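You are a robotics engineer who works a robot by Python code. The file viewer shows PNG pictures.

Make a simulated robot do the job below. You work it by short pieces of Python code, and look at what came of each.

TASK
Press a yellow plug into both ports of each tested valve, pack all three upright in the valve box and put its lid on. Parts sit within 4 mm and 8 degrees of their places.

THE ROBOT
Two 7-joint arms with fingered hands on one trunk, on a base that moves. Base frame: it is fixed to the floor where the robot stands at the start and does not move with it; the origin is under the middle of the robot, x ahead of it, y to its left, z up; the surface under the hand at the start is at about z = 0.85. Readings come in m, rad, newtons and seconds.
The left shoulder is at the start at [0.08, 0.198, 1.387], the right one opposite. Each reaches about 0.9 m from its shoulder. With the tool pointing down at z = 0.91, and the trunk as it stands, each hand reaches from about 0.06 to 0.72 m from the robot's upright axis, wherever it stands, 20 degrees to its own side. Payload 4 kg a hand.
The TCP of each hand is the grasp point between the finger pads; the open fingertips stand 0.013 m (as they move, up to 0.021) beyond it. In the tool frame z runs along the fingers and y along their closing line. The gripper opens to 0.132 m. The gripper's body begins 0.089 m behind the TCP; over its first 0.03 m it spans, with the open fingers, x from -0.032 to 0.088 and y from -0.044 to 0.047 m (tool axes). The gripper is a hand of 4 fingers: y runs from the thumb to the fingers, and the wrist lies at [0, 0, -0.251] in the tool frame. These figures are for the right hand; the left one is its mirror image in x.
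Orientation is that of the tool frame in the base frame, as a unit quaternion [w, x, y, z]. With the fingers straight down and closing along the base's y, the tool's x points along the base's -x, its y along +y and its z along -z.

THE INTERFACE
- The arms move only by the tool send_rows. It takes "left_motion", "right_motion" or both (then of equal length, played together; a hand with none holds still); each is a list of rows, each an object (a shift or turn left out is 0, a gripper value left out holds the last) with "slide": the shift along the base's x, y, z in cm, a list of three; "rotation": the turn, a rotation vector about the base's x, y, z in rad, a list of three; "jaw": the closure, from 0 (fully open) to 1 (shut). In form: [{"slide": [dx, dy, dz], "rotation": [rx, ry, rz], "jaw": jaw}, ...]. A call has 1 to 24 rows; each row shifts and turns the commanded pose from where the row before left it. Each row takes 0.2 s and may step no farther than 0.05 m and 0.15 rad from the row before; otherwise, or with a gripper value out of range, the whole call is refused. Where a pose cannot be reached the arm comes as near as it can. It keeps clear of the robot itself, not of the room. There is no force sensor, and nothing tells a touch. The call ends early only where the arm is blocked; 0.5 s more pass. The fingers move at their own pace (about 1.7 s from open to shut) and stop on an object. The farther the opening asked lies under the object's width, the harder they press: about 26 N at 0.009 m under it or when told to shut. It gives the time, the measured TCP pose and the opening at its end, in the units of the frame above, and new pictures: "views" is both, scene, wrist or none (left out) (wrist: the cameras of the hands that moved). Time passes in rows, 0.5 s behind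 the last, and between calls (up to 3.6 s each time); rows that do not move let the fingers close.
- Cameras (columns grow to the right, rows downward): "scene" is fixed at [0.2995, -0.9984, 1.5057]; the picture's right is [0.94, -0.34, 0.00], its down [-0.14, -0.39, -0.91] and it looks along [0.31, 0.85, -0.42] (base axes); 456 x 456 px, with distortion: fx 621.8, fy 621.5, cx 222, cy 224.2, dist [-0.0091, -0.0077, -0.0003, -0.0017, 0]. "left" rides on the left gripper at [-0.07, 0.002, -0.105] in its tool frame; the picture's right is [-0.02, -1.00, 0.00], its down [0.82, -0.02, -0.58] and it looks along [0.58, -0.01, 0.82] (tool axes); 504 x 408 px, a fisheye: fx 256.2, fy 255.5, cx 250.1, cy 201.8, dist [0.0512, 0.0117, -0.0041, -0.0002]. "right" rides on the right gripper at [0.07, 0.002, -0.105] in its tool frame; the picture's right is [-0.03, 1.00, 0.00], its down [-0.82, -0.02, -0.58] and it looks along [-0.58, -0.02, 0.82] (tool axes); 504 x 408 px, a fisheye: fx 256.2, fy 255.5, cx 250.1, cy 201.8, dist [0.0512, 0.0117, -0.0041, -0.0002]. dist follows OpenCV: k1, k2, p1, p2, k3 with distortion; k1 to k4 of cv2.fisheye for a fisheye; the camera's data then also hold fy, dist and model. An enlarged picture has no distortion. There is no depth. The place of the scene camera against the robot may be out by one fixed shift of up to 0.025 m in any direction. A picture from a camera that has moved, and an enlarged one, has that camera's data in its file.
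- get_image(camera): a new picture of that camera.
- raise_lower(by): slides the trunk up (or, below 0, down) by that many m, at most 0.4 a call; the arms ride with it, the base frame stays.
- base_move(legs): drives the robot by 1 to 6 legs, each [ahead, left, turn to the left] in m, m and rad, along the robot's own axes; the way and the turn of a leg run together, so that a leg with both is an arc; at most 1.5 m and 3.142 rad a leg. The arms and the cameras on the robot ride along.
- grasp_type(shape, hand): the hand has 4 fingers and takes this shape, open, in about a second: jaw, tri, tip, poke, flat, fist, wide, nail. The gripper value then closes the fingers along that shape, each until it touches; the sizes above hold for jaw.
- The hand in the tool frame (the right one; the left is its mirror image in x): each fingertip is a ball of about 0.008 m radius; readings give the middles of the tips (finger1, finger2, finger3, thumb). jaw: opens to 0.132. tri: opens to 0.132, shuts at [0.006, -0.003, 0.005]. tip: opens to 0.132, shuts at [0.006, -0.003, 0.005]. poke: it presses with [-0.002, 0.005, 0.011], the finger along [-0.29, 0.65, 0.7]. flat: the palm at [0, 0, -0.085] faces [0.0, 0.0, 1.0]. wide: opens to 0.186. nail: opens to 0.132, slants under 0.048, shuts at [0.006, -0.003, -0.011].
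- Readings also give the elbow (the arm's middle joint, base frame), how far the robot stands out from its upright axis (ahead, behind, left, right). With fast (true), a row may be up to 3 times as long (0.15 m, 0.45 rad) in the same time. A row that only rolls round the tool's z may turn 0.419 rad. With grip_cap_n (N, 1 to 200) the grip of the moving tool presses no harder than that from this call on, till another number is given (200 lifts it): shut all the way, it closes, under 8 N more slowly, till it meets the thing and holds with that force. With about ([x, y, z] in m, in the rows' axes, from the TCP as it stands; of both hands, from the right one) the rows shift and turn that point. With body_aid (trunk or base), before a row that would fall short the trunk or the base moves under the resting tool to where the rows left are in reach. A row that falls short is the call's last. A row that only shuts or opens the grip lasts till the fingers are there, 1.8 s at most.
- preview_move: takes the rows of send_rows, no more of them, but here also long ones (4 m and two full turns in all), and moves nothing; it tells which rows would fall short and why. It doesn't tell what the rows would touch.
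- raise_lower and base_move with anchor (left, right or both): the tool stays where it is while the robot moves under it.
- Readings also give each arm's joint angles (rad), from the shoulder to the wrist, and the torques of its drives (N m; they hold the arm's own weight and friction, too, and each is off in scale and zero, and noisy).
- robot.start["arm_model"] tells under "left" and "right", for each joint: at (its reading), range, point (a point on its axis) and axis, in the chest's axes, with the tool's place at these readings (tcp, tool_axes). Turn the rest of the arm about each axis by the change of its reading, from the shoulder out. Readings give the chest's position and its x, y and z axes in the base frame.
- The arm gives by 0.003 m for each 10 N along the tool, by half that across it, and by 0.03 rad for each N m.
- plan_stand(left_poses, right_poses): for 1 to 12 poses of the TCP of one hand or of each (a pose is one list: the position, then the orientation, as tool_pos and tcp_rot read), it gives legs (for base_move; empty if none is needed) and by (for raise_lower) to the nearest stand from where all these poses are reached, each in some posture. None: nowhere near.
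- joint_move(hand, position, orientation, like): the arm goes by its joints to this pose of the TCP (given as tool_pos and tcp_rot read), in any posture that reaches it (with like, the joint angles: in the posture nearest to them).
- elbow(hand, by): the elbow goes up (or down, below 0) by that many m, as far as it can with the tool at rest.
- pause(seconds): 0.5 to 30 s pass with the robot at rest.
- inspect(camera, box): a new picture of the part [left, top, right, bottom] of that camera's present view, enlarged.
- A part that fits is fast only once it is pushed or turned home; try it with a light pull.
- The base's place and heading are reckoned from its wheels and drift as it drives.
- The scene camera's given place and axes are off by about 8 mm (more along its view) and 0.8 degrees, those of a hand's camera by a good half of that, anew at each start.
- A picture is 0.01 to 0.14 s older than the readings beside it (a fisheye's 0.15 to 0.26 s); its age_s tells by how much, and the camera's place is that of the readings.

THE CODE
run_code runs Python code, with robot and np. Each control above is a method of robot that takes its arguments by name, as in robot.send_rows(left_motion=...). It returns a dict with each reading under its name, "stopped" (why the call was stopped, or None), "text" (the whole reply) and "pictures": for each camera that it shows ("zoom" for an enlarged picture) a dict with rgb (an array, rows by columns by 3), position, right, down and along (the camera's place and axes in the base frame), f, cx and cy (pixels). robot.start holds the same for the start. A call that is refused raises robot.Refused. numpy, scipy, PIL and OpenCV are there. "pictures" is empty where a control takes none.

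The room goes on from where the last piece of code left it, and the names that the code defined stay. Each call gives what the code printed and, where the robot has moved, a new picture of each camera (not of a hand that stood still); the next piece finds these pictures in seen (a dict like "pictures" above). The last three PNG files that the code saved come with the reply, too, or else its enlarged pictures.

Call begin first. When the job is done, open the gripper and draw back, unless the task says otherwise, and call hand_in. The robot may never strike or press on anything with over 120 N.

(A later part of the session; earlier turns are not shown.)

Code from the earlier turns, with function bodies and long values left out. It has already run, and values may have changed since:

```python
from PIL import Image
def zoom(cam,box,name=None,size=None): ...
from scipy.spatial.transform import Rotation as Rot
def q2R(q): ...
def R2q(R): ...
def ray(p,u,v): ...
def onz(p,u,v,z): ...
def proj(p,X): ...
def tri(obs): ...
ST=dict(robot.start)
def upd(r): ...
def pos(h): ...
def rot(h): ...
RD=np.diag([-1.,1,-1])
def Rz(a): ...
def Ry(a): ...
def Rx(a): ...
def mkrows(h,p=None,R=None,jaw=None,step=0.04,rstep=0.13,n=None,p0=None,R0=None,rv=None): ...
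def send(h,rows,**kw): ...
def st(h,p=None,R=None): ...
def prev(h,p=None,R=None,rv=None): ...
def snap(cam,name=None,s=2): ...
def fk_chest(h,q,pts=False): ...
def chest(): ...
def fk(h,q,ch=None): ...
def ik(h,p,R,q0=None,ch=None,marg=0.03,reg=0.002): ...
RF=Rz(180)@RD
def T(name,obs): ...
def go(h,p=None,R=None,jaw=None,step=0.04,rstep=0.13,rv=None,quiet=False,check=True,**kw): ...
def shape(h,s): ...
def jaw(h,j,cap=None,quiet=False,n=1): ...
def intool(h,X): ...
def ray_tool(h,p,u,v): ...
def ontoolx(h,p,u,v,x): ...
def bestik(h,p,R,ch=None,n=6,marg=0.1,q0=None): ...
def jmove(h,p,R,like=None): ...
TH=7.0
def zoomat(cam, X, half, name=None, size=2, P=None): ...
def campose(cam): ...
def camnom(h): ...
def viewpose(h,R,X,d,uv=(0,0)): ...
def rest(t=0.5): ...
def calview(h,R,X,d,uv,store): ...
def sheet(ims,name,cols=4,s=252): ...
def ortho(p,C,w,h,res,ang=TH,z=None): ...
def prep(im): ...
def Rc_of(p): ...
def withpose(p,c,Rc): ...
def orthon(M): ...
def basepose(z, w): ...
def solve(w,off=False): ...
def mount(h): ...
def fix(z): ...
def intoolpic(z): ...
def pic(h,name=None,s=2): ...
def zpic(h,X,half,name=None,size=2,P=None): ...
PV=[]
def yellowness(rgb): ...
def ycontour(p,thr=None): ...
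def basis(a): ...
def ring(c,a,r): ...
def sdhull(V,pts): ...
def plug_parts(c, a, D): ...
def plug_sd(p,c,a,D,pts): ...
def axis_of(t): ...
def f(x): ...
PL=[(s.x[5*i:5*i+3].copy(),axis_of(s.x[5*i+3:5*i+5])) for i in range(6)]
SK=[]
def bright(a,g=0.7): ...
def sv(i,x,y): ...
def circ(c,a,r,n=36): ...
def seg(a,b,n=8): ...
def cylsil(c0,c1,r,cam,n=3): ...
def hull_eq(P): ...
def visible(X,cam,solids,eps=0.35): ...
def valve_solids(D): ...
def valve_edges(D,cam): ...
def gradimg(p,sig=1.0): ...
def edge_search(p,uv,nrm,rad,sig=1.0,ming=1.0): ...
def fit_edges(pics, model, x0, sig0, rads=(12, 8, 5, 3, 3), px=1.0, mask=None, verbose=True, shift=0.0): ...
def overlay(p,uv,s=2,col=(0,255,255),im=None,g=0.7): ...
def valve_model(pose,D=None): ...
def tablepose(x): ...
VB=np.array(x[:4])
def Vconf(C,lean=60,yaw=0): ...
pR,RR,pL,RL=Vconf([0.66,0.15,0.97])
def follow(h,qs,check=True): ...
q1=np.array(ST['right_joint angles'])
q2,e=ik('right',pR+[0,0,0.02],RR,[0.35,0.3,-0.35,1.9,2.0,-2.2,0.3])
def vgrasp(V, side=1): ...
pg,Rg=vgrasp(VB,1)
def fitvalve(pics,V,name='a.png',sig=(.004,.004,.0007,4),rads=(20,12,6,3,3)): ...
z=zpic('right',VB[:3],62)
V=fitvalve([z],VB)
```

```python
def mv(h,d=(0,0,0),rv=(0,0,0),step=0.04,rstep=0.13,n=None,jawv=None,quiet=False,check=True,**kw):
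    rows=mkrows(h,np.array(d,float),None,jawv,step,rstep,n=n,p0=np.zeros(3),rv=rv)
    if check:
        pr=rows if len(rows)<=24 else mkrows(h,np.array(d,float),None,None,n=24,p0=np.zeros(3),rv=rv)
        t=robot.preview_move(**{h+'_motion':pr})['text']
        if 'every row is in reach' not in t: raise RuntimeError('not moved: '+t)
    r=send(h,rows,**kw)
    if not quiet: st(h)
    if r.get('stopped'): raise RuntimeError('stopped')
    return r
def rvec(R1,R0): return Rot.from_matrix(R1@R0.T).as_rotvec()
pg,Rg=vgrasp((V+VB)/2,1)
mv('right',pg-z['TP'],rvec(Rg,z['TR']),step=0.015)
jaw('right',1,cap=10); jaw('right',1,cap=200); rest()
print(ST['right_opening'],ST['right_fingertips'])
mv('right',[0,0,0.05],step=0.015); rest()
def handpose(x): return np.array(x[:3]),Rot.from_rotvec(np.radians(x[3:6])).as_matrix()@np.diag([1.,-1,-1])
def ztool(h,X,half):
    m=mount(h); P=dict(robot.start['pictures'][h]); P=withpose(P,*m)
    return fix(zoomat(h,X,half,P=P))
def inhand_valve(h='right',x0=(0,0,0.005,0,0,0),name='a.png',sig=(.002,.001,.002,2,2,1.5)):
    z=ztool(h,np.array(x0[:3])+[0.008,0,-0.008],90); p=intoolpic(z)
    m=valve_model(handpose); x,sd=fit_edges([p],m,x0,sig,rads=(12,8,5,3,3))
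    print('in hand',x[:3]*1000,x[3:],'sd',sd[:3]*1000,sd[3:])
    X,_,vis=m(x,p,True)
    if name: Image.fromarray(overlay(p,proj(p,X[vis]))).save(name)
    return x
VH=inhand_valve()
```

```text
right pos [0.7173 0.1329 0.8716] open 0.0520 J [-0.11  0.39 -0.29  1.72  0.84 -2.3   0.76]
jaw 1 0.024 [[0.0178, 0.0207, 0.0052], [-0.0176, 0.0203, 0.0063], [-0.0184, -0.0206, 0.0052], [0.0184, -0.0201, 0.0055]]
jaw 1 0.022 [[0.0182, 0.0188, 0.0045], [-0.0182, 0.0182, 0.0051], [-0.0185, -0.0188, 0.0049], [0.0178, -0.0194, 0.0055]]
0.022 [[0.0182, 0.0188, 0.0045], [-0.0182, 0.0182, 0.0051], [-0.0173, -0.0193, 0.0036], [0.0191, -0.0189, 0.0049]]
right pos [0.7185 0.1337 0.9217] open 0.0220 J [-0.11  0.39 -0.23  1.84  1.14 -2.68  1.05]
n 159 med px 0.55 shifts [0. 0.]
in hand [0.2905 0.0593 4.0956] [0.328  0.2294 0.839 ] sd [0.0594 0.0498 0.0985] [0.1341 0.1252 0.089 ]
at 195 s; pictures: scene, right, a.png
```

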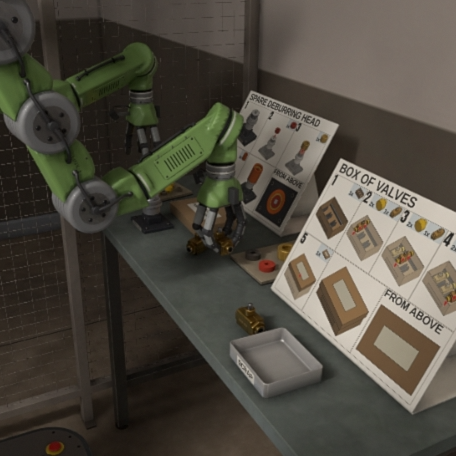

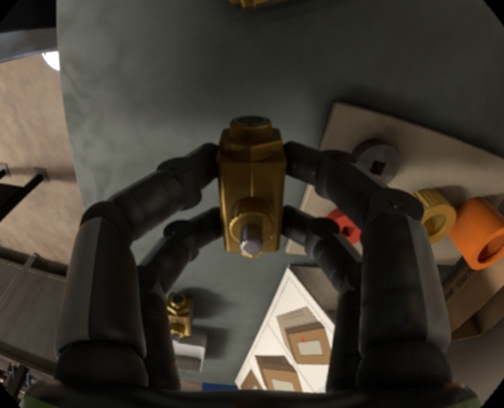

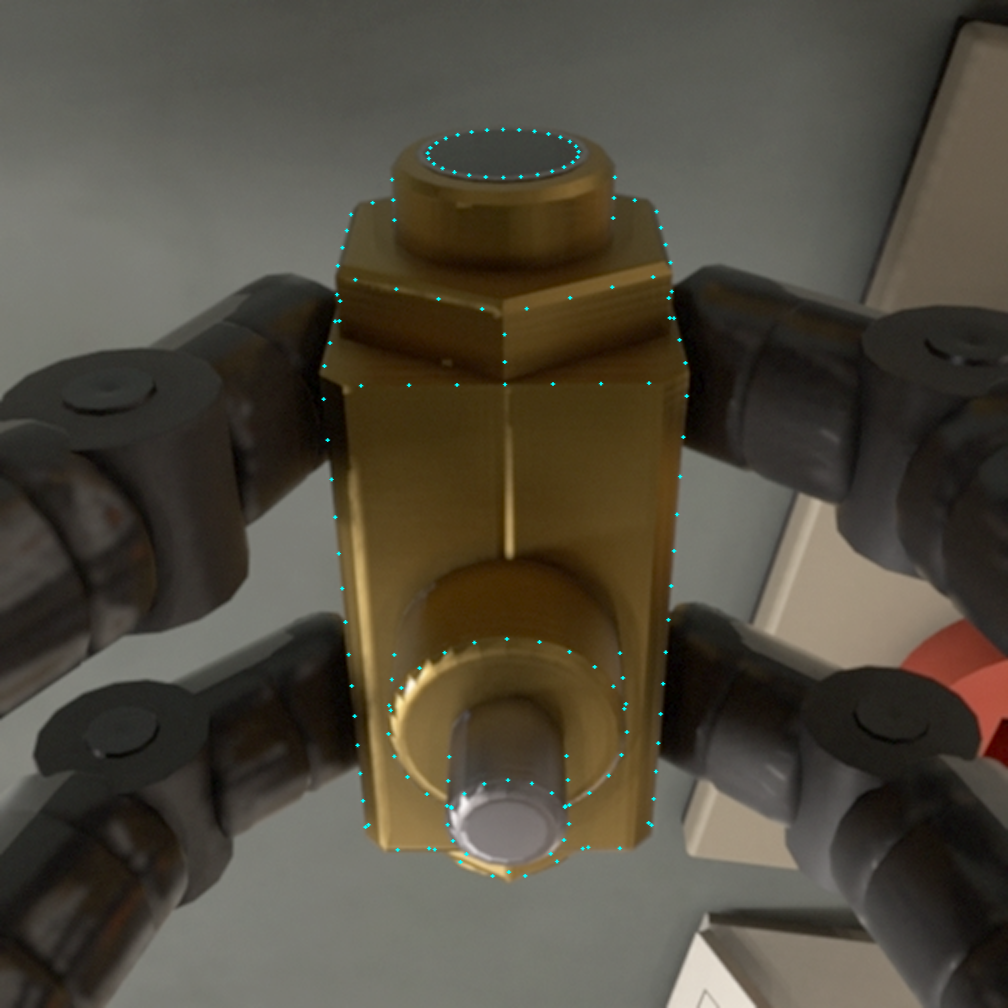

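```python
zt=intoolpic(ztool('right',np.array([0.008,0,-0.003]),90))
def onx(p,u,v,x):
    o,d=ray(p,u,v); return o+d*(x-o[0])/d[0]
print('dip',onx(zt,55,197,0.028)*1000,onx(zt,485,172,0.028)*1000,'far dip',onx(zt,60,366,-0.008)*1000,onx(zt,446,360,-0.008)*1000)
pr=intoolpic(pic('right'))
print('pip',onx(pr,100,210,0.029)*1000,onx(pr,405,203,0.029)*1000,'out',onx(pr,80,222,0.018)*1000,onx(pr,57,340,0.018)*1000)
go('right',[0.70,0.14,0.96],None)
go('right',pR,RR)
def finger_pts(yt,xs=-0.018):
    # centre-line points and radii of one finger pair (tool frame)
    pts=[];rad=[]
    for s_ in(1,-1):
        ch=np.array([[xs,s_*yt,0.005],[xs,s_*(yt+0.019),-0.013],[xs,s_*(0.047+(yt-0.02)*0.45),-0.044]])
        for t in np.linspace(0,1,6): pts.append(ch[0]+(ch[1]-ch[0])*t); rad.append(0.008+0.003*t*t)
        for t in np.linspace(0.2,1,5): pts.append(ch[1]+(ch[2]-ch[1])*t); rad.append(0.011)
    return np.array(pts),np.array(rad)
def cyl_d(X,c,r,z0,z1):
    dr=np.hypot(X[:,0]-c[0],X[:,1]-c[1])-r; dz=np.maximum(z0-X[:,2],X[:,2]-z1)
    return np.hypot(np.maximum(dr,0),np.maximum(dz,0))+np.minimum(np.maximum(dr,dz),0)
GH=0.0012
def pgrasp(c,a,yaw,tilt=30):
    R=Rz(yaw)@RF@Ry(tilt)
    ax=np.cross([0,0,1],a); R=Rot.from_rotvec(ax/max(np.linalg.norm(ax),1e-9)*np.arccos(a[2])).as_matrix()@R
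    return c+a*GH-R@[-0.018,0,0.005],R
def pclear(i,yaw,left,ytopen=0.0235):
    p,R=pgrasp(*PL[i],yaw); dm=9
    for yt,xs in((ytopen,-0.018),(0.017,-0.018),(ytopen,0.018),(0.008,0.018)):
        F,rad=finger_pts(yt,xs); X=p+F@R.T
        for s_ in SK: dm=min(dm,(cyl_d(X,s_,0.0095,0.85,0.8677)-rad).min())
        for k in left:
            if k!=i: dm=min(dm,(cyl_d(X,PL[k][0],0.0108,0.85,PL[k][0][2]+0.006)-rad).min())
    return dm
print(pgrasp(*PL[0],0)[1])
yaws=np.arange(-90,121,15); print('   ',yaws)
for i in range(6): print(i,np.round([pclear(i,y,range(6))*1000 for y in yaws],1))
print('alone')
for i in range(6): print(i,np.round([pclear(i,y,[])*1000 for y in yaws],1))
```

```text
dip [ 28.     -27.3023 -17.3909] [ 28.      34.6821 -12.0438] far dip [ -8.     -34.6392 -12.7023] [ -8.      34.2239 -12.5716]
pip [ 29.     -44.9575 -45.9337] [ 29.      46.8766 -44.8599] out [ 18.     -62.66   -38.6214] [ 18.     -45.6588 -83.0047]
right pos [0.6999 0.1397 0.9605] open 0.0219 J [-0.14  0.44 -0.38  2.    1.31 -2.88  1.25] perr [-0.1 -0.3  0.5]
right pos [0.662  0.1453 0.9717] open 0.0000 J [ 0.4   0.39 -0.48  1.8   2.13 -2.62  1.  ] perr [ 1.5 -0.4 -0.8] rerr [-0.13 -0.24 -0.11]
[[ 0.8538  0.0002  0.5206]
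 [-0.0101 -0.9998  0.0169]
 [ 0.5205 -0.0197 -0.8536]]
    [-90 -75 -60 -45 -30 -15   0  15  30  45  60  75  90 105 120]
0 [-5.4 -5.5 -1.1 -0.5 -0.6 -0.6  0.2  2.3  3.8  4.3  3.3  1.5 -3.5 -6.1 -4.1]
1 [-5.3 -8.9 -8.1 -4.3 -2.6  1.1 -2.  -5.5 -4.9  0.2 -2.3 -5.8 -8.8 -8.8 -3.1]
2 [ -3.   -1.5  -1.2  -3.3  -1.5  -1.5  -0.7   1.8  -0.2  -6.6 -10.7  -9.5  -6.   -1.7  -3.2]
3 [ -4.5  -2.7  -2.6   0.4  -8.  -12.4 -11.5  -6.3  -4.6  -7.6  -8.9  -6.   -0.4   2.   -4.2]
4 [-3.6 -5.1 -3.4 -3.  -0.3 -2.3 -4.8 -3.6  1.4  0.1 -1.6 -2.9 -2.9 -3.1 -5.1]
5 [-4.8 -5.  -3.9 -7.8 -9.5 -8.9 -2.   0.5  2.   2.3  0.8 -1.7 -4.8 -5.  -3.9]
alone
0 [-0.3 -0.6 -0.6 -0.5 -0.6 -0.6  0.2  2.3  3.8  4.3  4.   1.5 -0.3 -0.6 -0.6]
1 [-2.9 -3.1 -3.1 -3.  -2.6  1.1  5.   9.   6.1  1.9 -2.3 -2.8 -2.9 -3.1 -3.1]
2 [-3.  -1.5 -1.2 -1.2 -1.3 -1.5 -0.7  1.8  4.9  8.   3.2 -1.2 -3.  -1.7 -1.2]
3 [ 1.2  1.9  0.4  0.4  0.7  0.7  0.6 -3.2 -4.6 -2.3  1.2  1.9  1.4  2.   0.4]
4 [-2.9 -3.1 -3.  -3.  -0.3  4.1  8.2  9.8  5.8  1.9 -1.6 -2.9 -2.9 -3.1 -3. ]
5 [-4.8 -5.  -3.9 -0.8 -0.5  1.7  4.7  7.7  6.8  3.7  0.8 -1.7 -4.8 -5.  -3.9]
at 200 s; pictures: scene, right, 331_zoom.png
```

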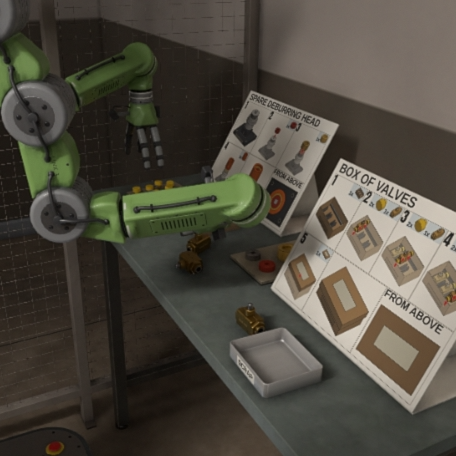

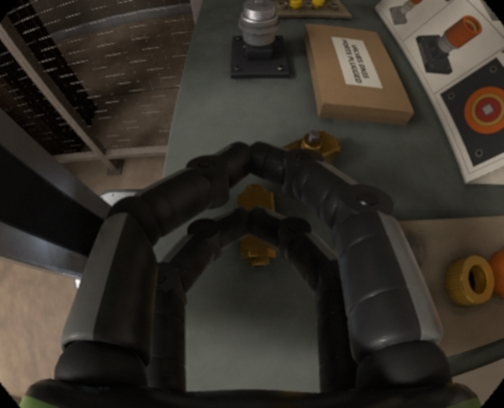

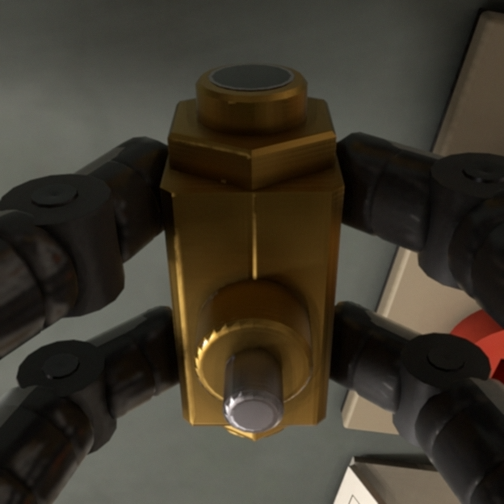

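```python
jaw('right',0.3)
go('right',[0.69,0.13,0.95],Rz(TH-60)@RD); rest()
P=pic('right','a.png')
zoom('scene',[160,215,250,305],'b.png',2)
```

```text
jaw 0.3 0.0912 [[0.0182, 0.0529, 0.0051], [-0.0184, 0.0539, 0.0052], [-0.0167, -0.0545, 0.0063], [0.0185, -0.054, 0.0056]]
right pos [0.6898 0.1316 0.9483] open 0.0916 J [-0.12  0.36 -0.33  2.    1.24 -2.8   0.84] perr [-0.2  1.6 -1.7] rerr [-0.15  0.2   0.02]
at 204 s; pictures: scene, right, a.png, b.png
```

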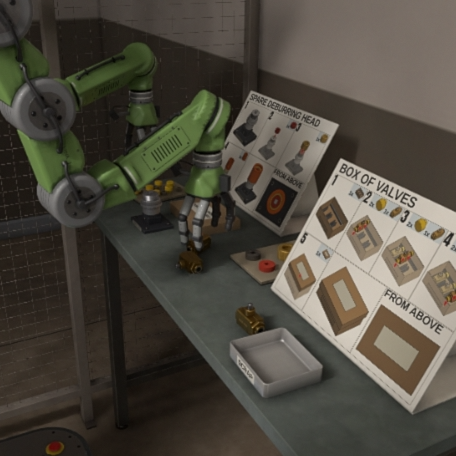

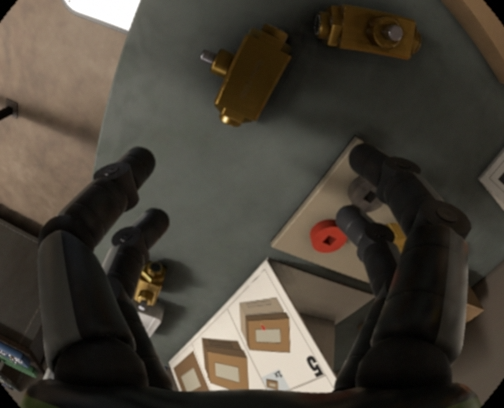

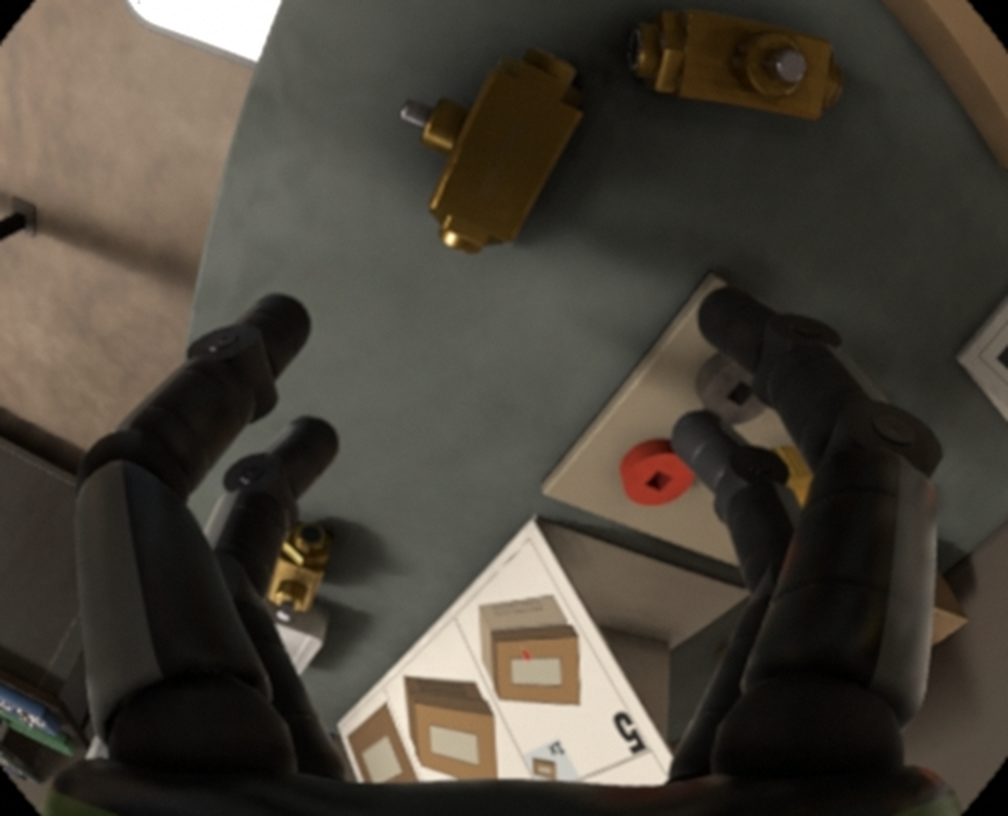

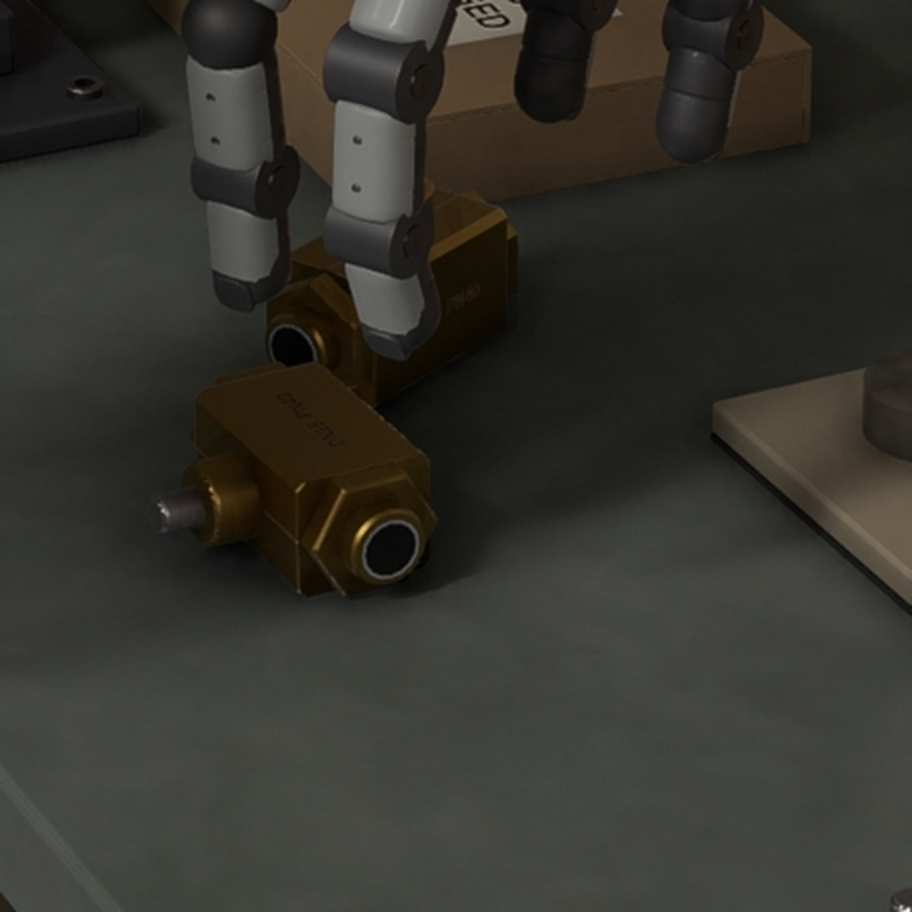

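```python
a_=onz(P,540/2,60/2,0.865); b_=onz(P,462/2,238/2,0.865); print(a_,b_,onz(P,412/2,112/2,0.865))
c_=(a_+b_)/2; yw=np.degrees(np.arctan2(*(a_-b_)[1::-1])); print(c_,yw)
def sidepose(x): return np.array(x[:3]),Rz(x[3])@Rx(-90)
go('right',c_+[0,0,0.075],Rz(yw+180)@RD); rest()
z=zpic('right',c_,70); m=valve_model(sidepose); x,sd=fit_edges([z],m,np.r_[c_,yw],(.004,.004,.001,5),rads=(25,15,8,4,3)); print(x); BS=x
X,_,vis=m(x,z,True); Image.fromarray(overlay(z,proj(z,X[vis]))).save('a.png')
a_=onz(P,636/2,52/2,0.867); b_=onz(P,790/2,68/2,0.904); print(a_,b_,np.degrees(np.arctan2(*(b_-a_)[1::-1])))
```

```text
[0.6536 0.2004 0.865 ] [0.6687 0.1327 0.865 ] [0.6286 0.1613 0.865 ]
[0.6612 0.1665 0.865 ] 102.49772409244508
right pos [0.6611 0.1662 0.9405] open 0.0916 J [-0.23  0.32 -0.35  2.06  1.2  -2.76  1.34] perr [-0.1 -0.3  0.5] rerr [-0.25  0.05  0.  ]
n 147 med px 0.69 shifts [0. 0.]
[ 0.6631  0.1674  0.8652 99.4185]
[0.6766 0.2224 0.867 ] [0.7065 0.2432 0.904 ] 34.81825316352767
at 206 s; pictures: scene, right, a.png
```

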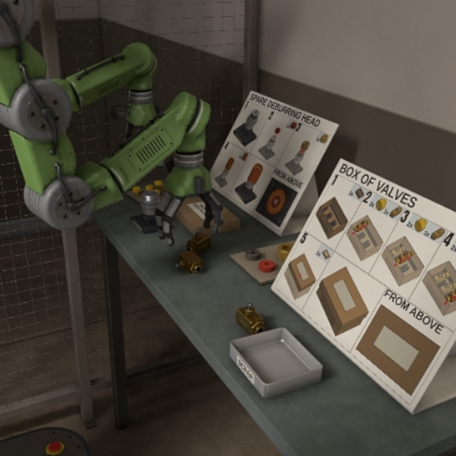

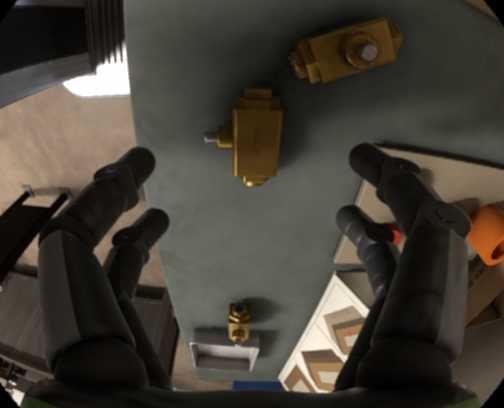

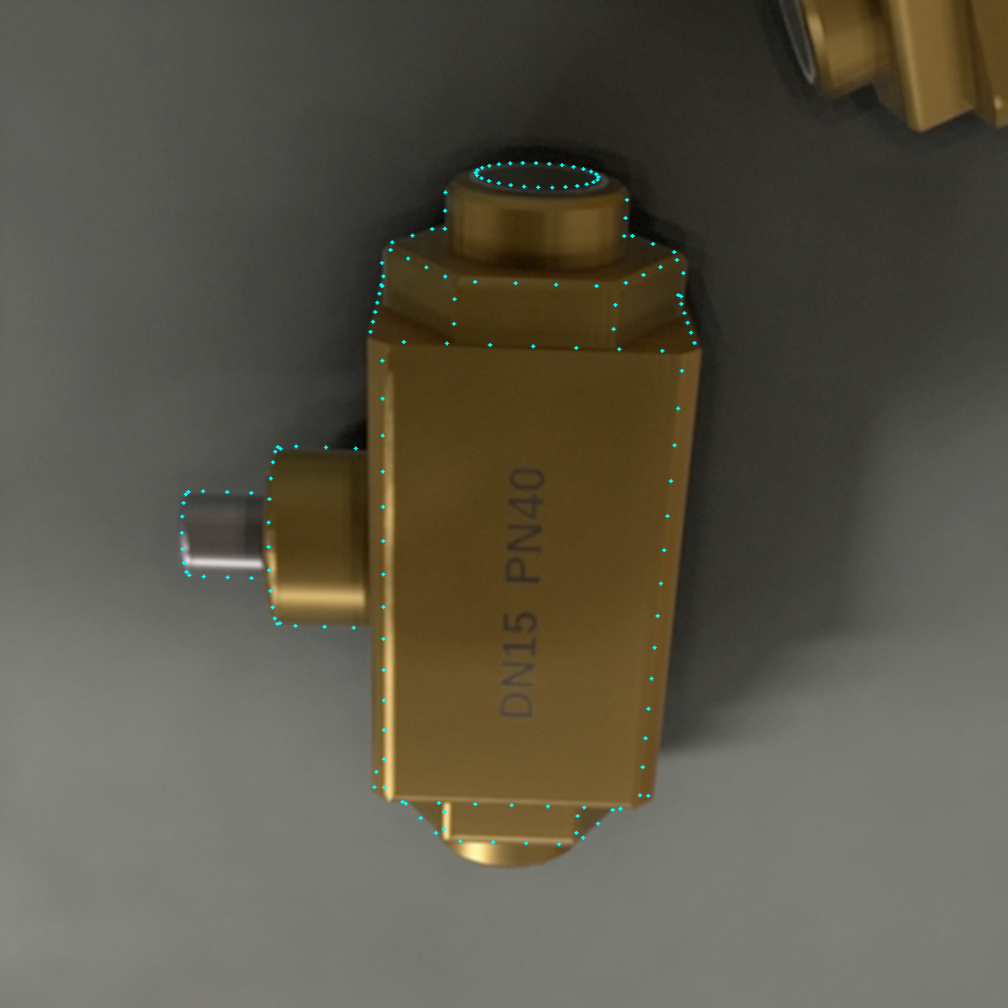

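```python
jaw('right',0.6)
VC=np.array([0.7065,0.2432,0.8669,34.8])
pg,Rg=vgrasp(VC,-1); go('right',pg+[0,0,0.065],Rg); rest()
z=zpic('right',VC[:3],66); VC=fitvalve([z],VC,'b.png',rads=(25,15,8,4,3))
pg,Rg=vgrasp(VC,-1)
mv('right',pg-z['TP'],rvec(Rg,z['TR']),step=0.015)
jaw('right',1,cap=12); rest()
VH=inhand_valve(name=None)
mv('right',[0,0,0.006]); VH=inhand_valve(x0=VH,name=None)
rest(5); VH=inhand_valve(x0=VH,name=None); print(ST['right_opening'])
jaw('right',1,cap=200); VH=inhand_valve(x0=VH,name=None)
for i in range(2):
    rest(5); VH=inhand_valve(x0=VH); print(ST['right_opening'],ST['right_fingertips'])
```

```text
jaw 0.6 0.0522 [[0.0178, 0.0339, 0.0046], [-0.0178, 0.0335, 0.005], [-0.0178, -0.0336, 0.0052], [0.0187, -0.0342, 0.0052]]
right pos [0.7046 0.2448 0.9377] open 0.0526 J [-0.36  0.46 -0.24  1.72  1.01 -2.54 -0.69] perr [-1.9  1.6  0.8] rerr [-0.22 -0.07  0.22]
n 159 med px 0.33 shifts [0. 0.]
valve [ 0.7062  0.2442  0.8665 34.5332] d [-0.3277  0.9893 -0.3629]
right pos [0.7068 0.2431 0.8708] open 0.0526 J [-0.35  0.45 -0.27  1.58  0.78 -2.2  -0.92]
jaw 1 0.0244 [[0.0185, 0.0195, 0.0051], [-0.0177, 0.0198, 0.0062], [-0.0174, -0.0192, 0.0055], [0.0189, -0.0185, 0.005]]
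n 159 med px 0.35 shifts [0. 0.]
in hand [-0.5416  1.0053  4.1558] [ 0.1197 -0.2026  0.0304] sd [0.0548 0.0449 0.0897] [0.1135 0.1223 0.0816]
right pos [0.7069 0.2428 0.8763] open 0.0238 J [-0.36  0.45 -0.26  1.62  0.82 -2.27 -0.87]
n 159 med px 0.38 shifts [0. 0.]
in hand [-0.5016  1.0259  4.3514] [ 0.0532 -0.6817  0.005 ] sd [0.0551 0.0462 0.0893] [0.1149 0.117  0.0848]
n 159 med px 0.38 shifts [0. 0.]
in hand [-0.5131  1.0093  4.3389] [ 0.075  -0.6888  0.0392] sd [0.0555 0.0463 0.0892] [0.1185 0.1186 0.0848]
0.0238
jaw 1 0.024 [[0.0185, 0.0195, 0.0051], [-0.0175, 0.0193, 0.0038], [-0.0186, -0.0187, 0.0042], [0.0191, -0.0177, 0.0052]]
n 159 med px 0.36 shifts [0. 0.]
in hand [-0.5119  1.187   4.154 ] [ 0.4143 -0.4952  0.2246] sd [0.0548 0.0452 0.0875] [0.1146 0.1192 0.0829]
n 158 med px 0.35 shifts [0. 0.]
in hand [-0.4937  1.1014  4.0073] [ 0.3571 -0.5689  0.3316] sd [0.0545 0.0451 0.0885] [0.1133 0.1172 0.0822]
0.024 [[0.0179, 0.0193, 0.0056], [-0.0175, 0.0193, 0.0038], [-0.0186, -0.0187, 0.0042], [0.0191, -0.0177, 0.0052]]
n 159 med px 0.36 shifts [0. 0.]
in hand [-0.4934  1.1159  4.0059] [ 0.3212 -0.5342  0.3184] sd [0.0548 0.0468 0.0883] [0.1189 0.121  0.0861]
0.024 [[0.0179, 0.0193, 0.0056], [-0.0175, 0.0193, 0.0038], [-0.0186, -0.0187, 0.0042], [0.0191, -0.0177, 0.0052]]
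at 231 s; pictures: scene, right, b.png, a.png
```

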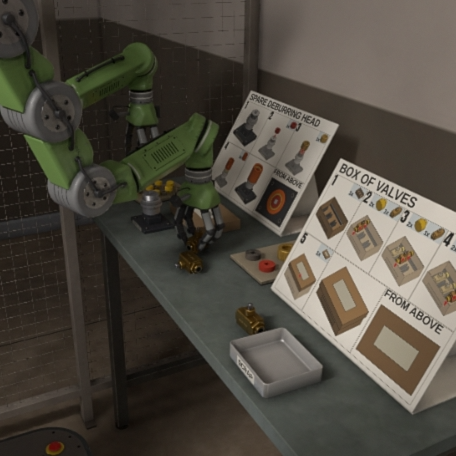

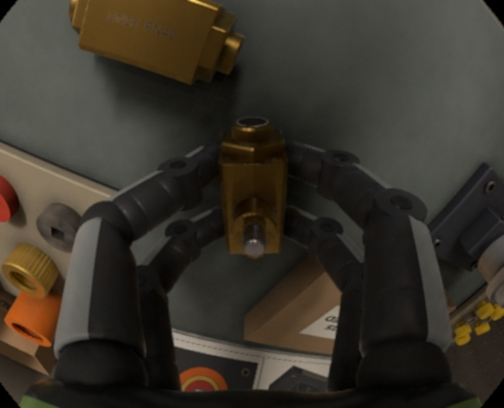

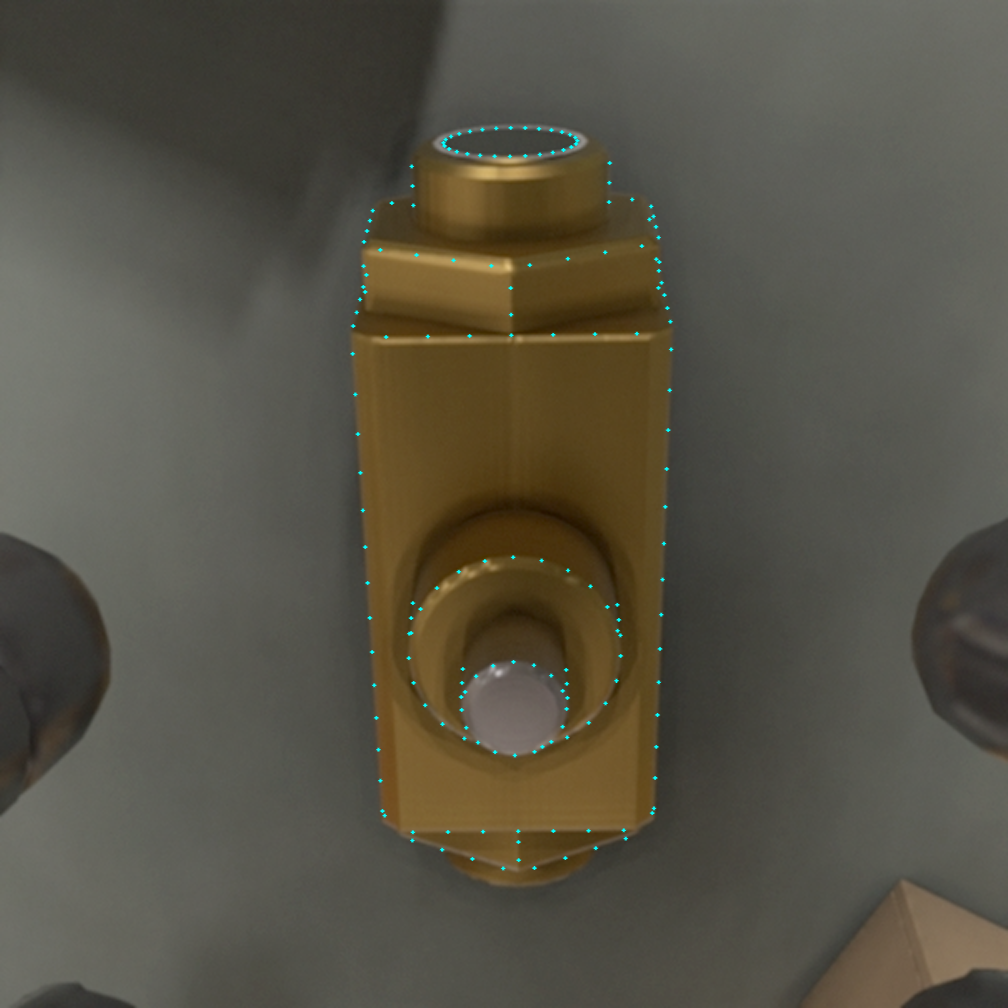

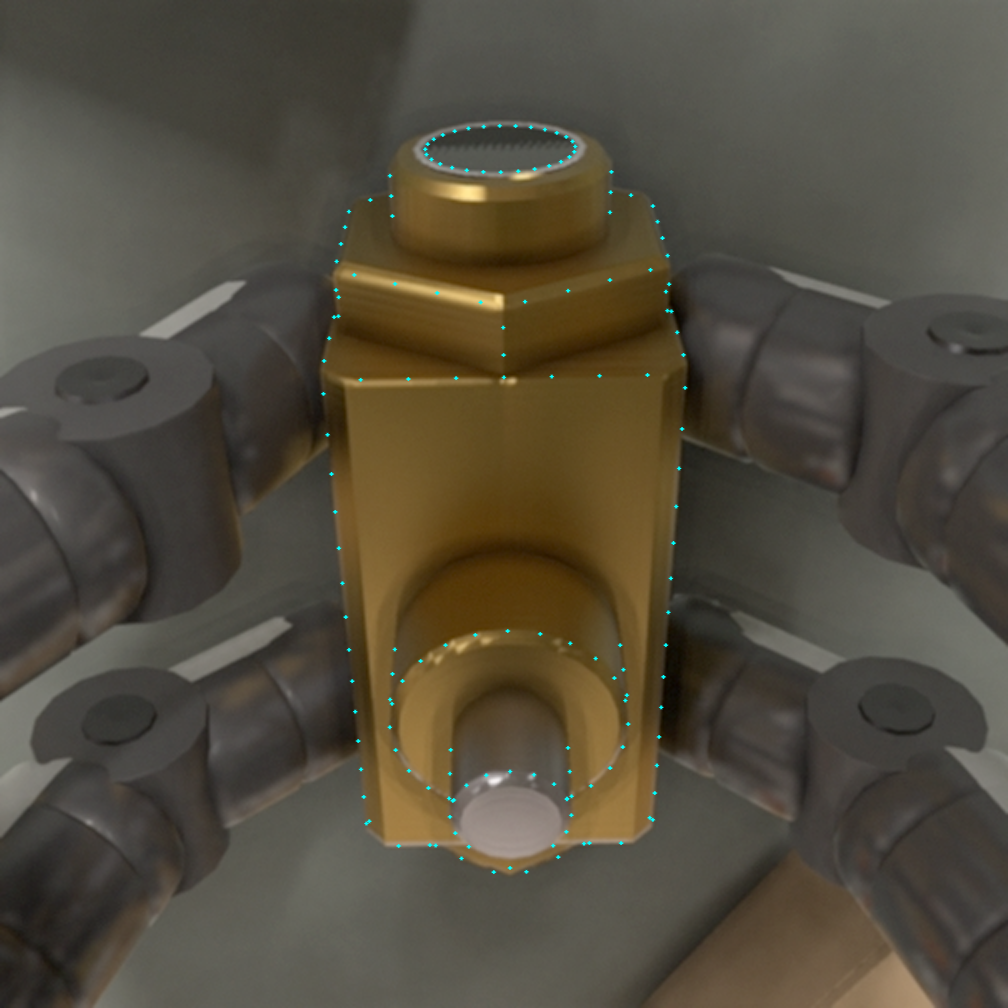

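```python
mv('right',[0,0,0.035],step=0.015)
go('right',[0.72,0.12,0.915],None,step=0.025)
pR0,RR0,_,_=Vconf([0.69,0.05,0.91],0)
go('right',pR0,RR0,step=0.025)
VH=inhand_valve(x0=VH,name=None)
for lean in (0,10,20,30,40,50,60):
    t=np.radians(lean); zc=0.851+0.008+max(0.0375*np.sin(t)+0.009*np.cos(t),0.025*np.sin(t)+0.0156*np.cos(t))
    p_,R_,_,_=Vconf([0.69,0.05,zc],lean)
    go('right',p_,R_,step=0.012,rstep=0.06)
    V2=inhand_valve(x0=VH)
    d=np.linalg.norm(V2[:3]-VH[:3]); VH=V2
    if d>0.0015 or ST['right_opening']<0.02: print('drift',d); break
```

```text
right pos [0.7077 0.2438 0.91  ] open 0.0240 J [-0.36  0.45 -0.21  1.7   0.99 -2.51 -0.7 ]
right pos [0.7192 0.1172 0.9172] open 0.0240 J [-0.07  0.35 -0.15  1.82  1.15 -2.7  -0.83] perr [-0.8 -2.8  2.2]
right pos [0.6922 0.0523 0.9166] open 0.0240 J [ 0.08  0.1   0.14  1.81  1.24 -2.8   1.16] perr [2.2 2.3 1.6] rerr [-0.08 -0.09 -0.19]
n 159 med px 0.64 shifts [0. 0.]
in hand [-0.3888  1.0118  4.2246] [0.506  0.2332 0.3702] sd [0.0712 0.0518 0.1023] [0.1342 0.1379 0.0908]
right pos [0.6888 0.05   0.8784] open 0.0237 J [ 0.09  0.13  0.01  1.8   1.   -2.52  0.92] perr [-1.2  0.  -1.2] rerr [-0.16 -0.01 -0.11]
n 159 med px 0.48 shifts [0. 0.]
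in hand [-0.6852  1.054   4.3719] [ 0.5519  0.1359 -0.0589] sd [0.0641 0.0508 0.0949] [0.1303 0.129  0.0918]
right pos [0.6897 0.0475 0.8861] open 0.0237 J [ 0.21  0.14  0.04  1.76  1.25 -2.6   0.92] perr [-0.4 -1.6  2.5] rerr [0.3  0.45 0.12]
n 160 med px 0.51 shifts [0. 0.]
in hand [-0.6943  1.0923  4.538 ] [ 0.4007  0.2044 -0.203 ] sd [0.0618 0.0497 0.0919] [0.1272 0.1214 0.0887]
right pos [0.6909 0.0494 0.8848] open 0.0237 J [ 0.31  0.15  0.05  1.7   1.43 -2.6   0.89] perr [ 0.7  1.1 -2.1] rerr [-0.07 -0.26  0.04]
n 157 med px 0.54 shifts [0. 0.]
in hand [-0.4492  1.0535  4.3981] [ 0.5562  0.4593 -0.1941] sd [0.0687 0.0508 0.0931] [0.1327 0.1287 0.0887]
right pos [0.6885 0.0481 0.8904] open 0.0237 J [ 0.4   0.18  0.07  1.6   1.65 -2.66  0.9 ] perr [-1.8  0.6  0.5] rerr [-0.04 -0.01  0.22]
n 158 med px 0.5 shifts [0. 0.]
in hand [-0.4985  1.0048  4.4172] [ 0.6535  0.4831 -0.1068] sd [0.0681 0.0497 0.0957] [0.1241 0.1355 0.0895]
right pos [0.6908 0.0472 0.8946] open 0.0234 J [ 0.48  0.22  0.06  1.46  1.83 -2.7   0.88] perr [0.4 0.4 0.8] rerr [ 0.29 -0.14 -0.41]
n 158 med px 0.45 shifts [0. 0.]
in hand [-0.7649  1.049   4.2663] [ 0.6369 -0.3314 -0.1804] sd [0.0593 0.0459 0.0896] [0.1155 0.119  0.0844]
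right pos [0.69   0.0455 0.8943] open 0.0234 J [ 0.54  0.28  0.04  1.31  2.   -2.74  0.86] perr [-0.5 -0.7 -2.4] rerr [-0.4   0.14  0.32]
n 157 med px 0.43 shifts [0. 0.]
in hand [-0.5615  1.0877  4.0839] [ 0.6118 -0.5543  0.2522] sd [0.059  0.0481 0.0998] [0.1237 0.138  0.0862]
right pos [0.6916 0.0463 0.8994] open 0.0234 J [ 0.59  0.36  0.02  1.14  2.16 -2.78  0.84] perr [1.1 0.6 0.9] rerr [ 0.1   0.11 -0.2 ]
n 157 med px 0.39 shifts [0. 0.]
in hand [-0.6419  1.1515  4.0526] [ 0.4364 -0.7786  0.3284] sd [0.0593 0.0457 0.0904] [0.1207 0.1214 0.0831]
at 246 s; pictures: scene, right, a.png
```

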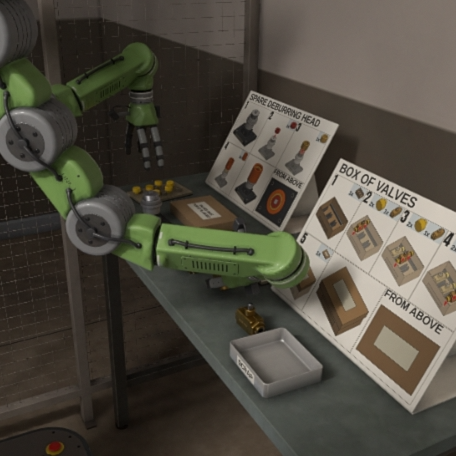

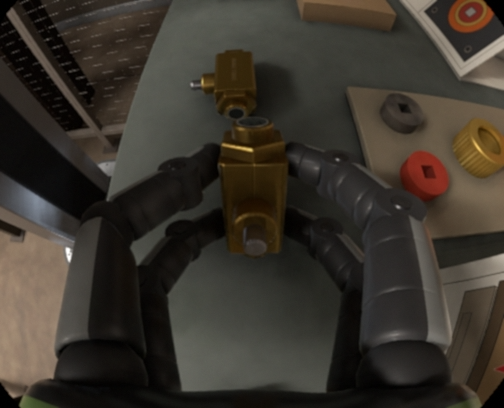

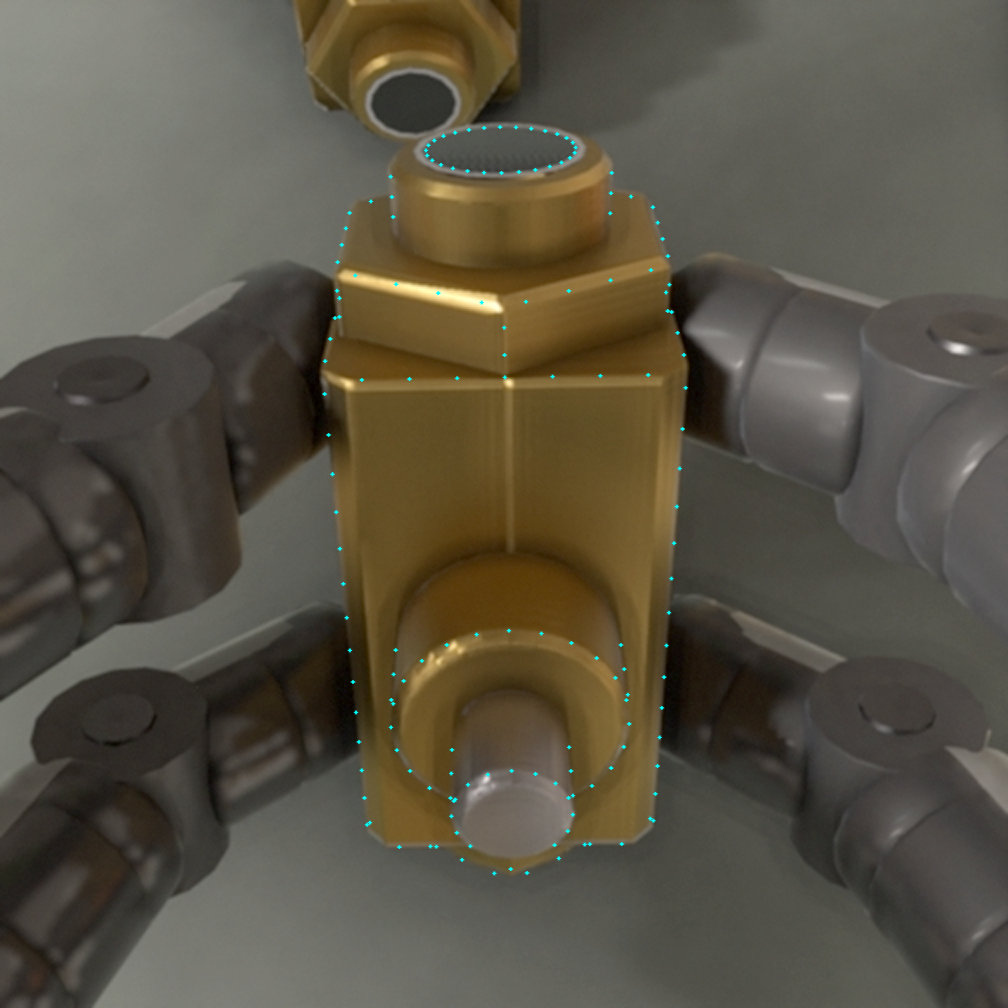

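```python
PM=dict(r=10.5,h=10.1,rs=5.2,ls=9.0,ch=0.7)
def plug_solids(D):
    z=(0,0,1)
    return [hull_eq(np.vstack([circ((0,0,s_*(D['h']/2-D['ch'])),z,D['r'],24)[0] for s_ in(1,-1)]+[circ((0,0,s_*D['h']/2),z,D['r']-D['ch'],24)[0] for s_ in(1,-1)])),
            hull_eq(np.vstack([circ((0,0,h_),z,D['rs'],20)[0] for h_ in(0,-D['h']/2-D['ls']+0.5)]))]
PS=plug_solids(PM)
def plug_edges(D,cam):
    z=(0,0,1); h=D['h']/2; E=[circ((0,0,h-0.35),z,D['r']-0.25,40),circ((0,0,-h+0.35),z,D['r']-0.25,40),circ((0,0,-h-D['ls']+0.5),z,D['rs']-0.3,28)]
    E+=cylsil((0,0,-h+1),(0,0,h-1),D['r'],cam,5); E+=cylsil((0,0,-h),(0,0,-h-D['ls']+1),D['rs'],cam,6)
    return np.vstack([e[0] for e in E]),np.vstack([e[1] for e in E])
def R_from_axis(a):
    a=np.array(a,float)/np.linalg.norm(a); t=np.cross([0,1,0.],a); t/=np.linalg.norm(t); return np.array([t,np.cross(a,t),a]).T
def plug_model(R0_,D=None,extra=None):
    def m(x,p,wantvis):
        c=np.array(x[:3]); R=R0_@Rot.from_rotvec(np.radians([x[3],x[4],0])).as_matrix(); DD=D(x) if D else PM
        cam=R.T@(p['position']-c)*1000; X,Tn=plug_edges(DD,cam); Xw=c+X@R.T/1000; vis=None
        if wantvis:
            vis=visible(X,cam,PS,0.3)
            if extra: vis&=extra(Xw,p)
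        return Xw,Tn@R.T,vis
    return m
def fitplug(pics,c,a,sig=(.002,.002,.0007,2,2),name='a.png',rads=(14,8,4,3),extra=None,shift=0):
    R0_=R_from_axis(a); m=plug_model(R0_,extra=extra); x,sd=fit_edges(pics,m,np.r_[c,0,0],sig,rads=rads,shift=shift)
    a2=(R0_@Rot.from_rotvec(np.radians([x[3],x[4],0])).as_matrix())[:,2]
    print('plug',x[:3]*1000,'d',(x[:3]-c)*1000,'axis',a2,'dtilt',x[3:],'sd',sd[:3]*1000,sd[3:])
    if name:
        X,_,vis=m(x,pics[0],True); Image.fromarray(overlay(pics[0],proj(pics[0],X[vis]),col=(255,0,255))).save(name)
    return x[:3],a2
def prepick(i,yaw,up=0.025):
    p,R=pgrasp(*PL[i],yaw)
    go('left',p+[0,0,0.075],R); go('left',p+[0,0,up],R,step=0.02); rest()
    z=zpic('left',PL[i][0],50); c,a=fitplug([z],*PL[i]); return z,c,a
jaw('left',0.755); rest(1); print(ST['left_opening'],ST['left_fingertips'])
z,c,a=prepick(0,40)
```

```text
jaw 0.755 0.0293 [[-0.0179, 0.0211, 0.005], [0.0177, 0.0215, 0.0048], [0.0183, -0.0212, 0.0049], [-0.0181, -0.023, 0.0053]]
0.0313 [[-0.0175, 0.0238, 0.0053], [0.0177, 0.0238, 0.0053], [0.0182, -0.0235, 0.0054], [-0.0187, -0.0241, 0.0054]]
left pos [0.6547 0.6239 0.9664] open 0.0313 J [ 0.24 -0.58  1.03  1.48  0.33 -1.68 -0.74] perr [ 0.8 -0.2  3. ] rerr [ 0.17  0.11 -0.06]
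left pos [0.6533 0.6242 0.9119] open 0.0313 J [ 0.24 -0.56  0.92  1.43  0.25 -1.49 -0.79] perr [-0.6  0.1 -1.5] rerr [ 0.03 -0.1   0.24]
n 79 med px 0.52 shifts [0. 0.]
plug [642.716  614.9246 875.4334] d [-1.474  -1.0086  2.0058] axis [-0.0389 -0.0273  0.9989] dtilt [ 0.434  -0.8544] sd [0.1411 0.1181 0.1528] [0.2262 0.2106]
at 253 s; pictures: scene, left, a.png
```

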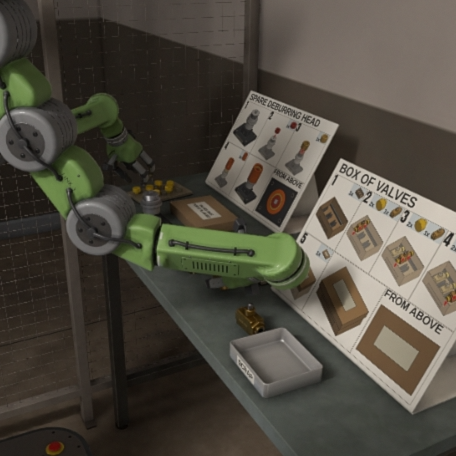

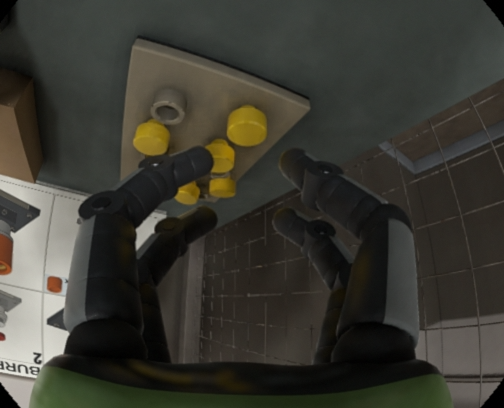

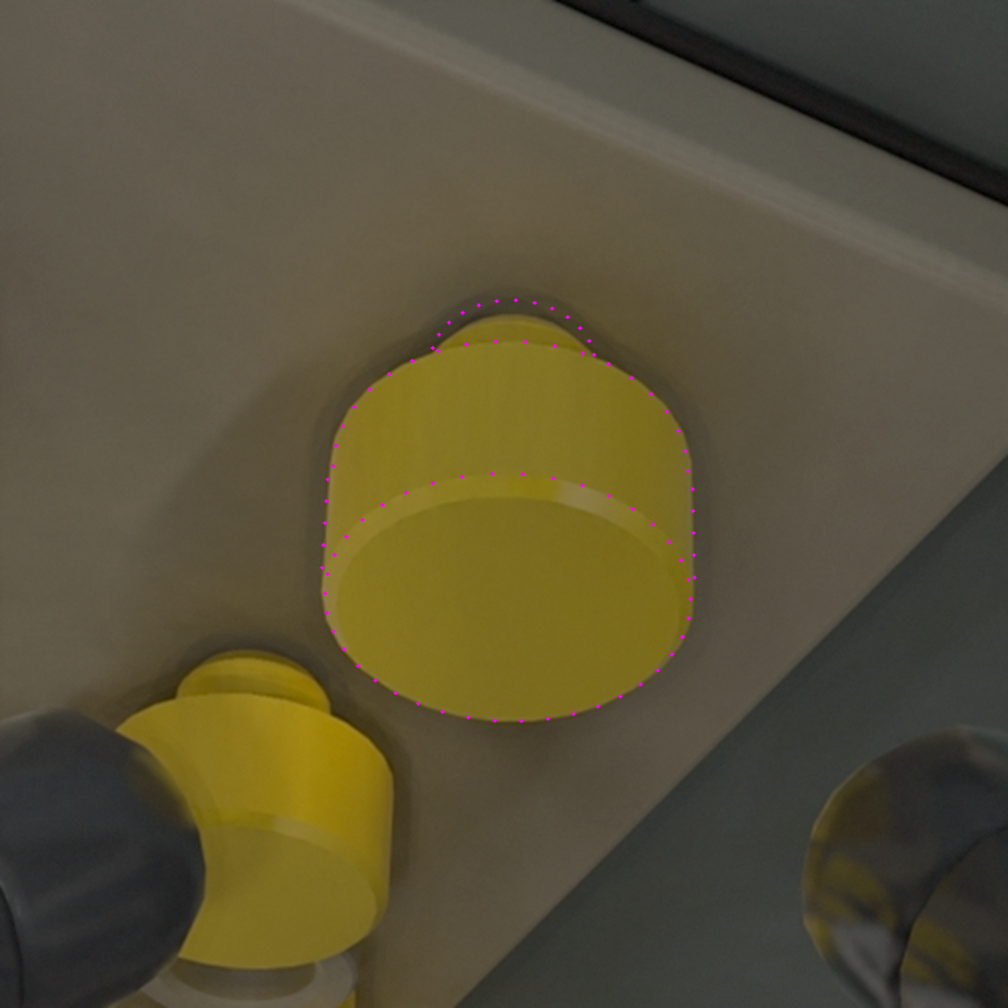

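```python
PL0=[(c_.copy(),a_.copy()) for c_,a_ in PL]
for i in (0,1,4,3):
    m=plug_model(R_from_axis(PL[i][1]),D=lambda x:dict(PM,r=x[5],h=x[6],ls=x[7]))
    x,sd=fit_edges(PV+([z] if i==0 else []),m,np.r_[PL[i][0],0,0,10.5,10.1,8.5],(.002,.002,.002,3,3,.5,.5,1),rads=(6,4,3),shift=2.5)
    print(i,x[:3]*1000,x[3:],sd[:3]*1000,sd[5:])
zs=zoom('scene',[126,176,182,204],'b.png',2)
```

```text
n 440 med px 0.23 shifts [-1.3  0.7  0.4 -0.7  3.7  3.9 -0.5 -0.3  0.   0.3 -0.   2.3]
0 [644.2221 616.1753 873.488 ] [ 0.0138  0.0393 10.7886 10.1475  7.9713] [0.2545 0.2483 0.37  ] [0.0269 0.0688 0.092 ]
n 359 med px 0.18 shifts [-2.1  0.6 -0.3 -1.2  3.   2.8 -0.2 -0.8  0.6 -0. ]
1 [683.3281 624.3635 871.5494] [-0.3919 -0.4643 10.7903 10.054   7.4721] [0.3674 0.37   0.6824] [0.0358 0.1257 0.2462]
n 359 med px 0.21 shifts [-2.2  0.8 -0.7 -1.2  3.   3.2 -0.5 -1.3  0.9 -0.3]
4 [691.7734 580.3971 871.5451] [-0.3887 -0.3376 10.7826 10.0593  8.597 ] [0.3519 0.339  0.633 ] [0.0343 0.1257 0.2732]
n 379 med px 0.16 shifts [-2.1  0.4 -0.4 -0.9  3.5  2.7 -0.2 -0.6  0.6  0.1]
3 [747.3546 635.1549 872.0039] [-0.142   1.1405 10.7907 10.0896  8.1307] [0.4662 0.4156 0.6929] [0.0369 0.1249 0.1998]
at 253 s; pictures: b.png
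```

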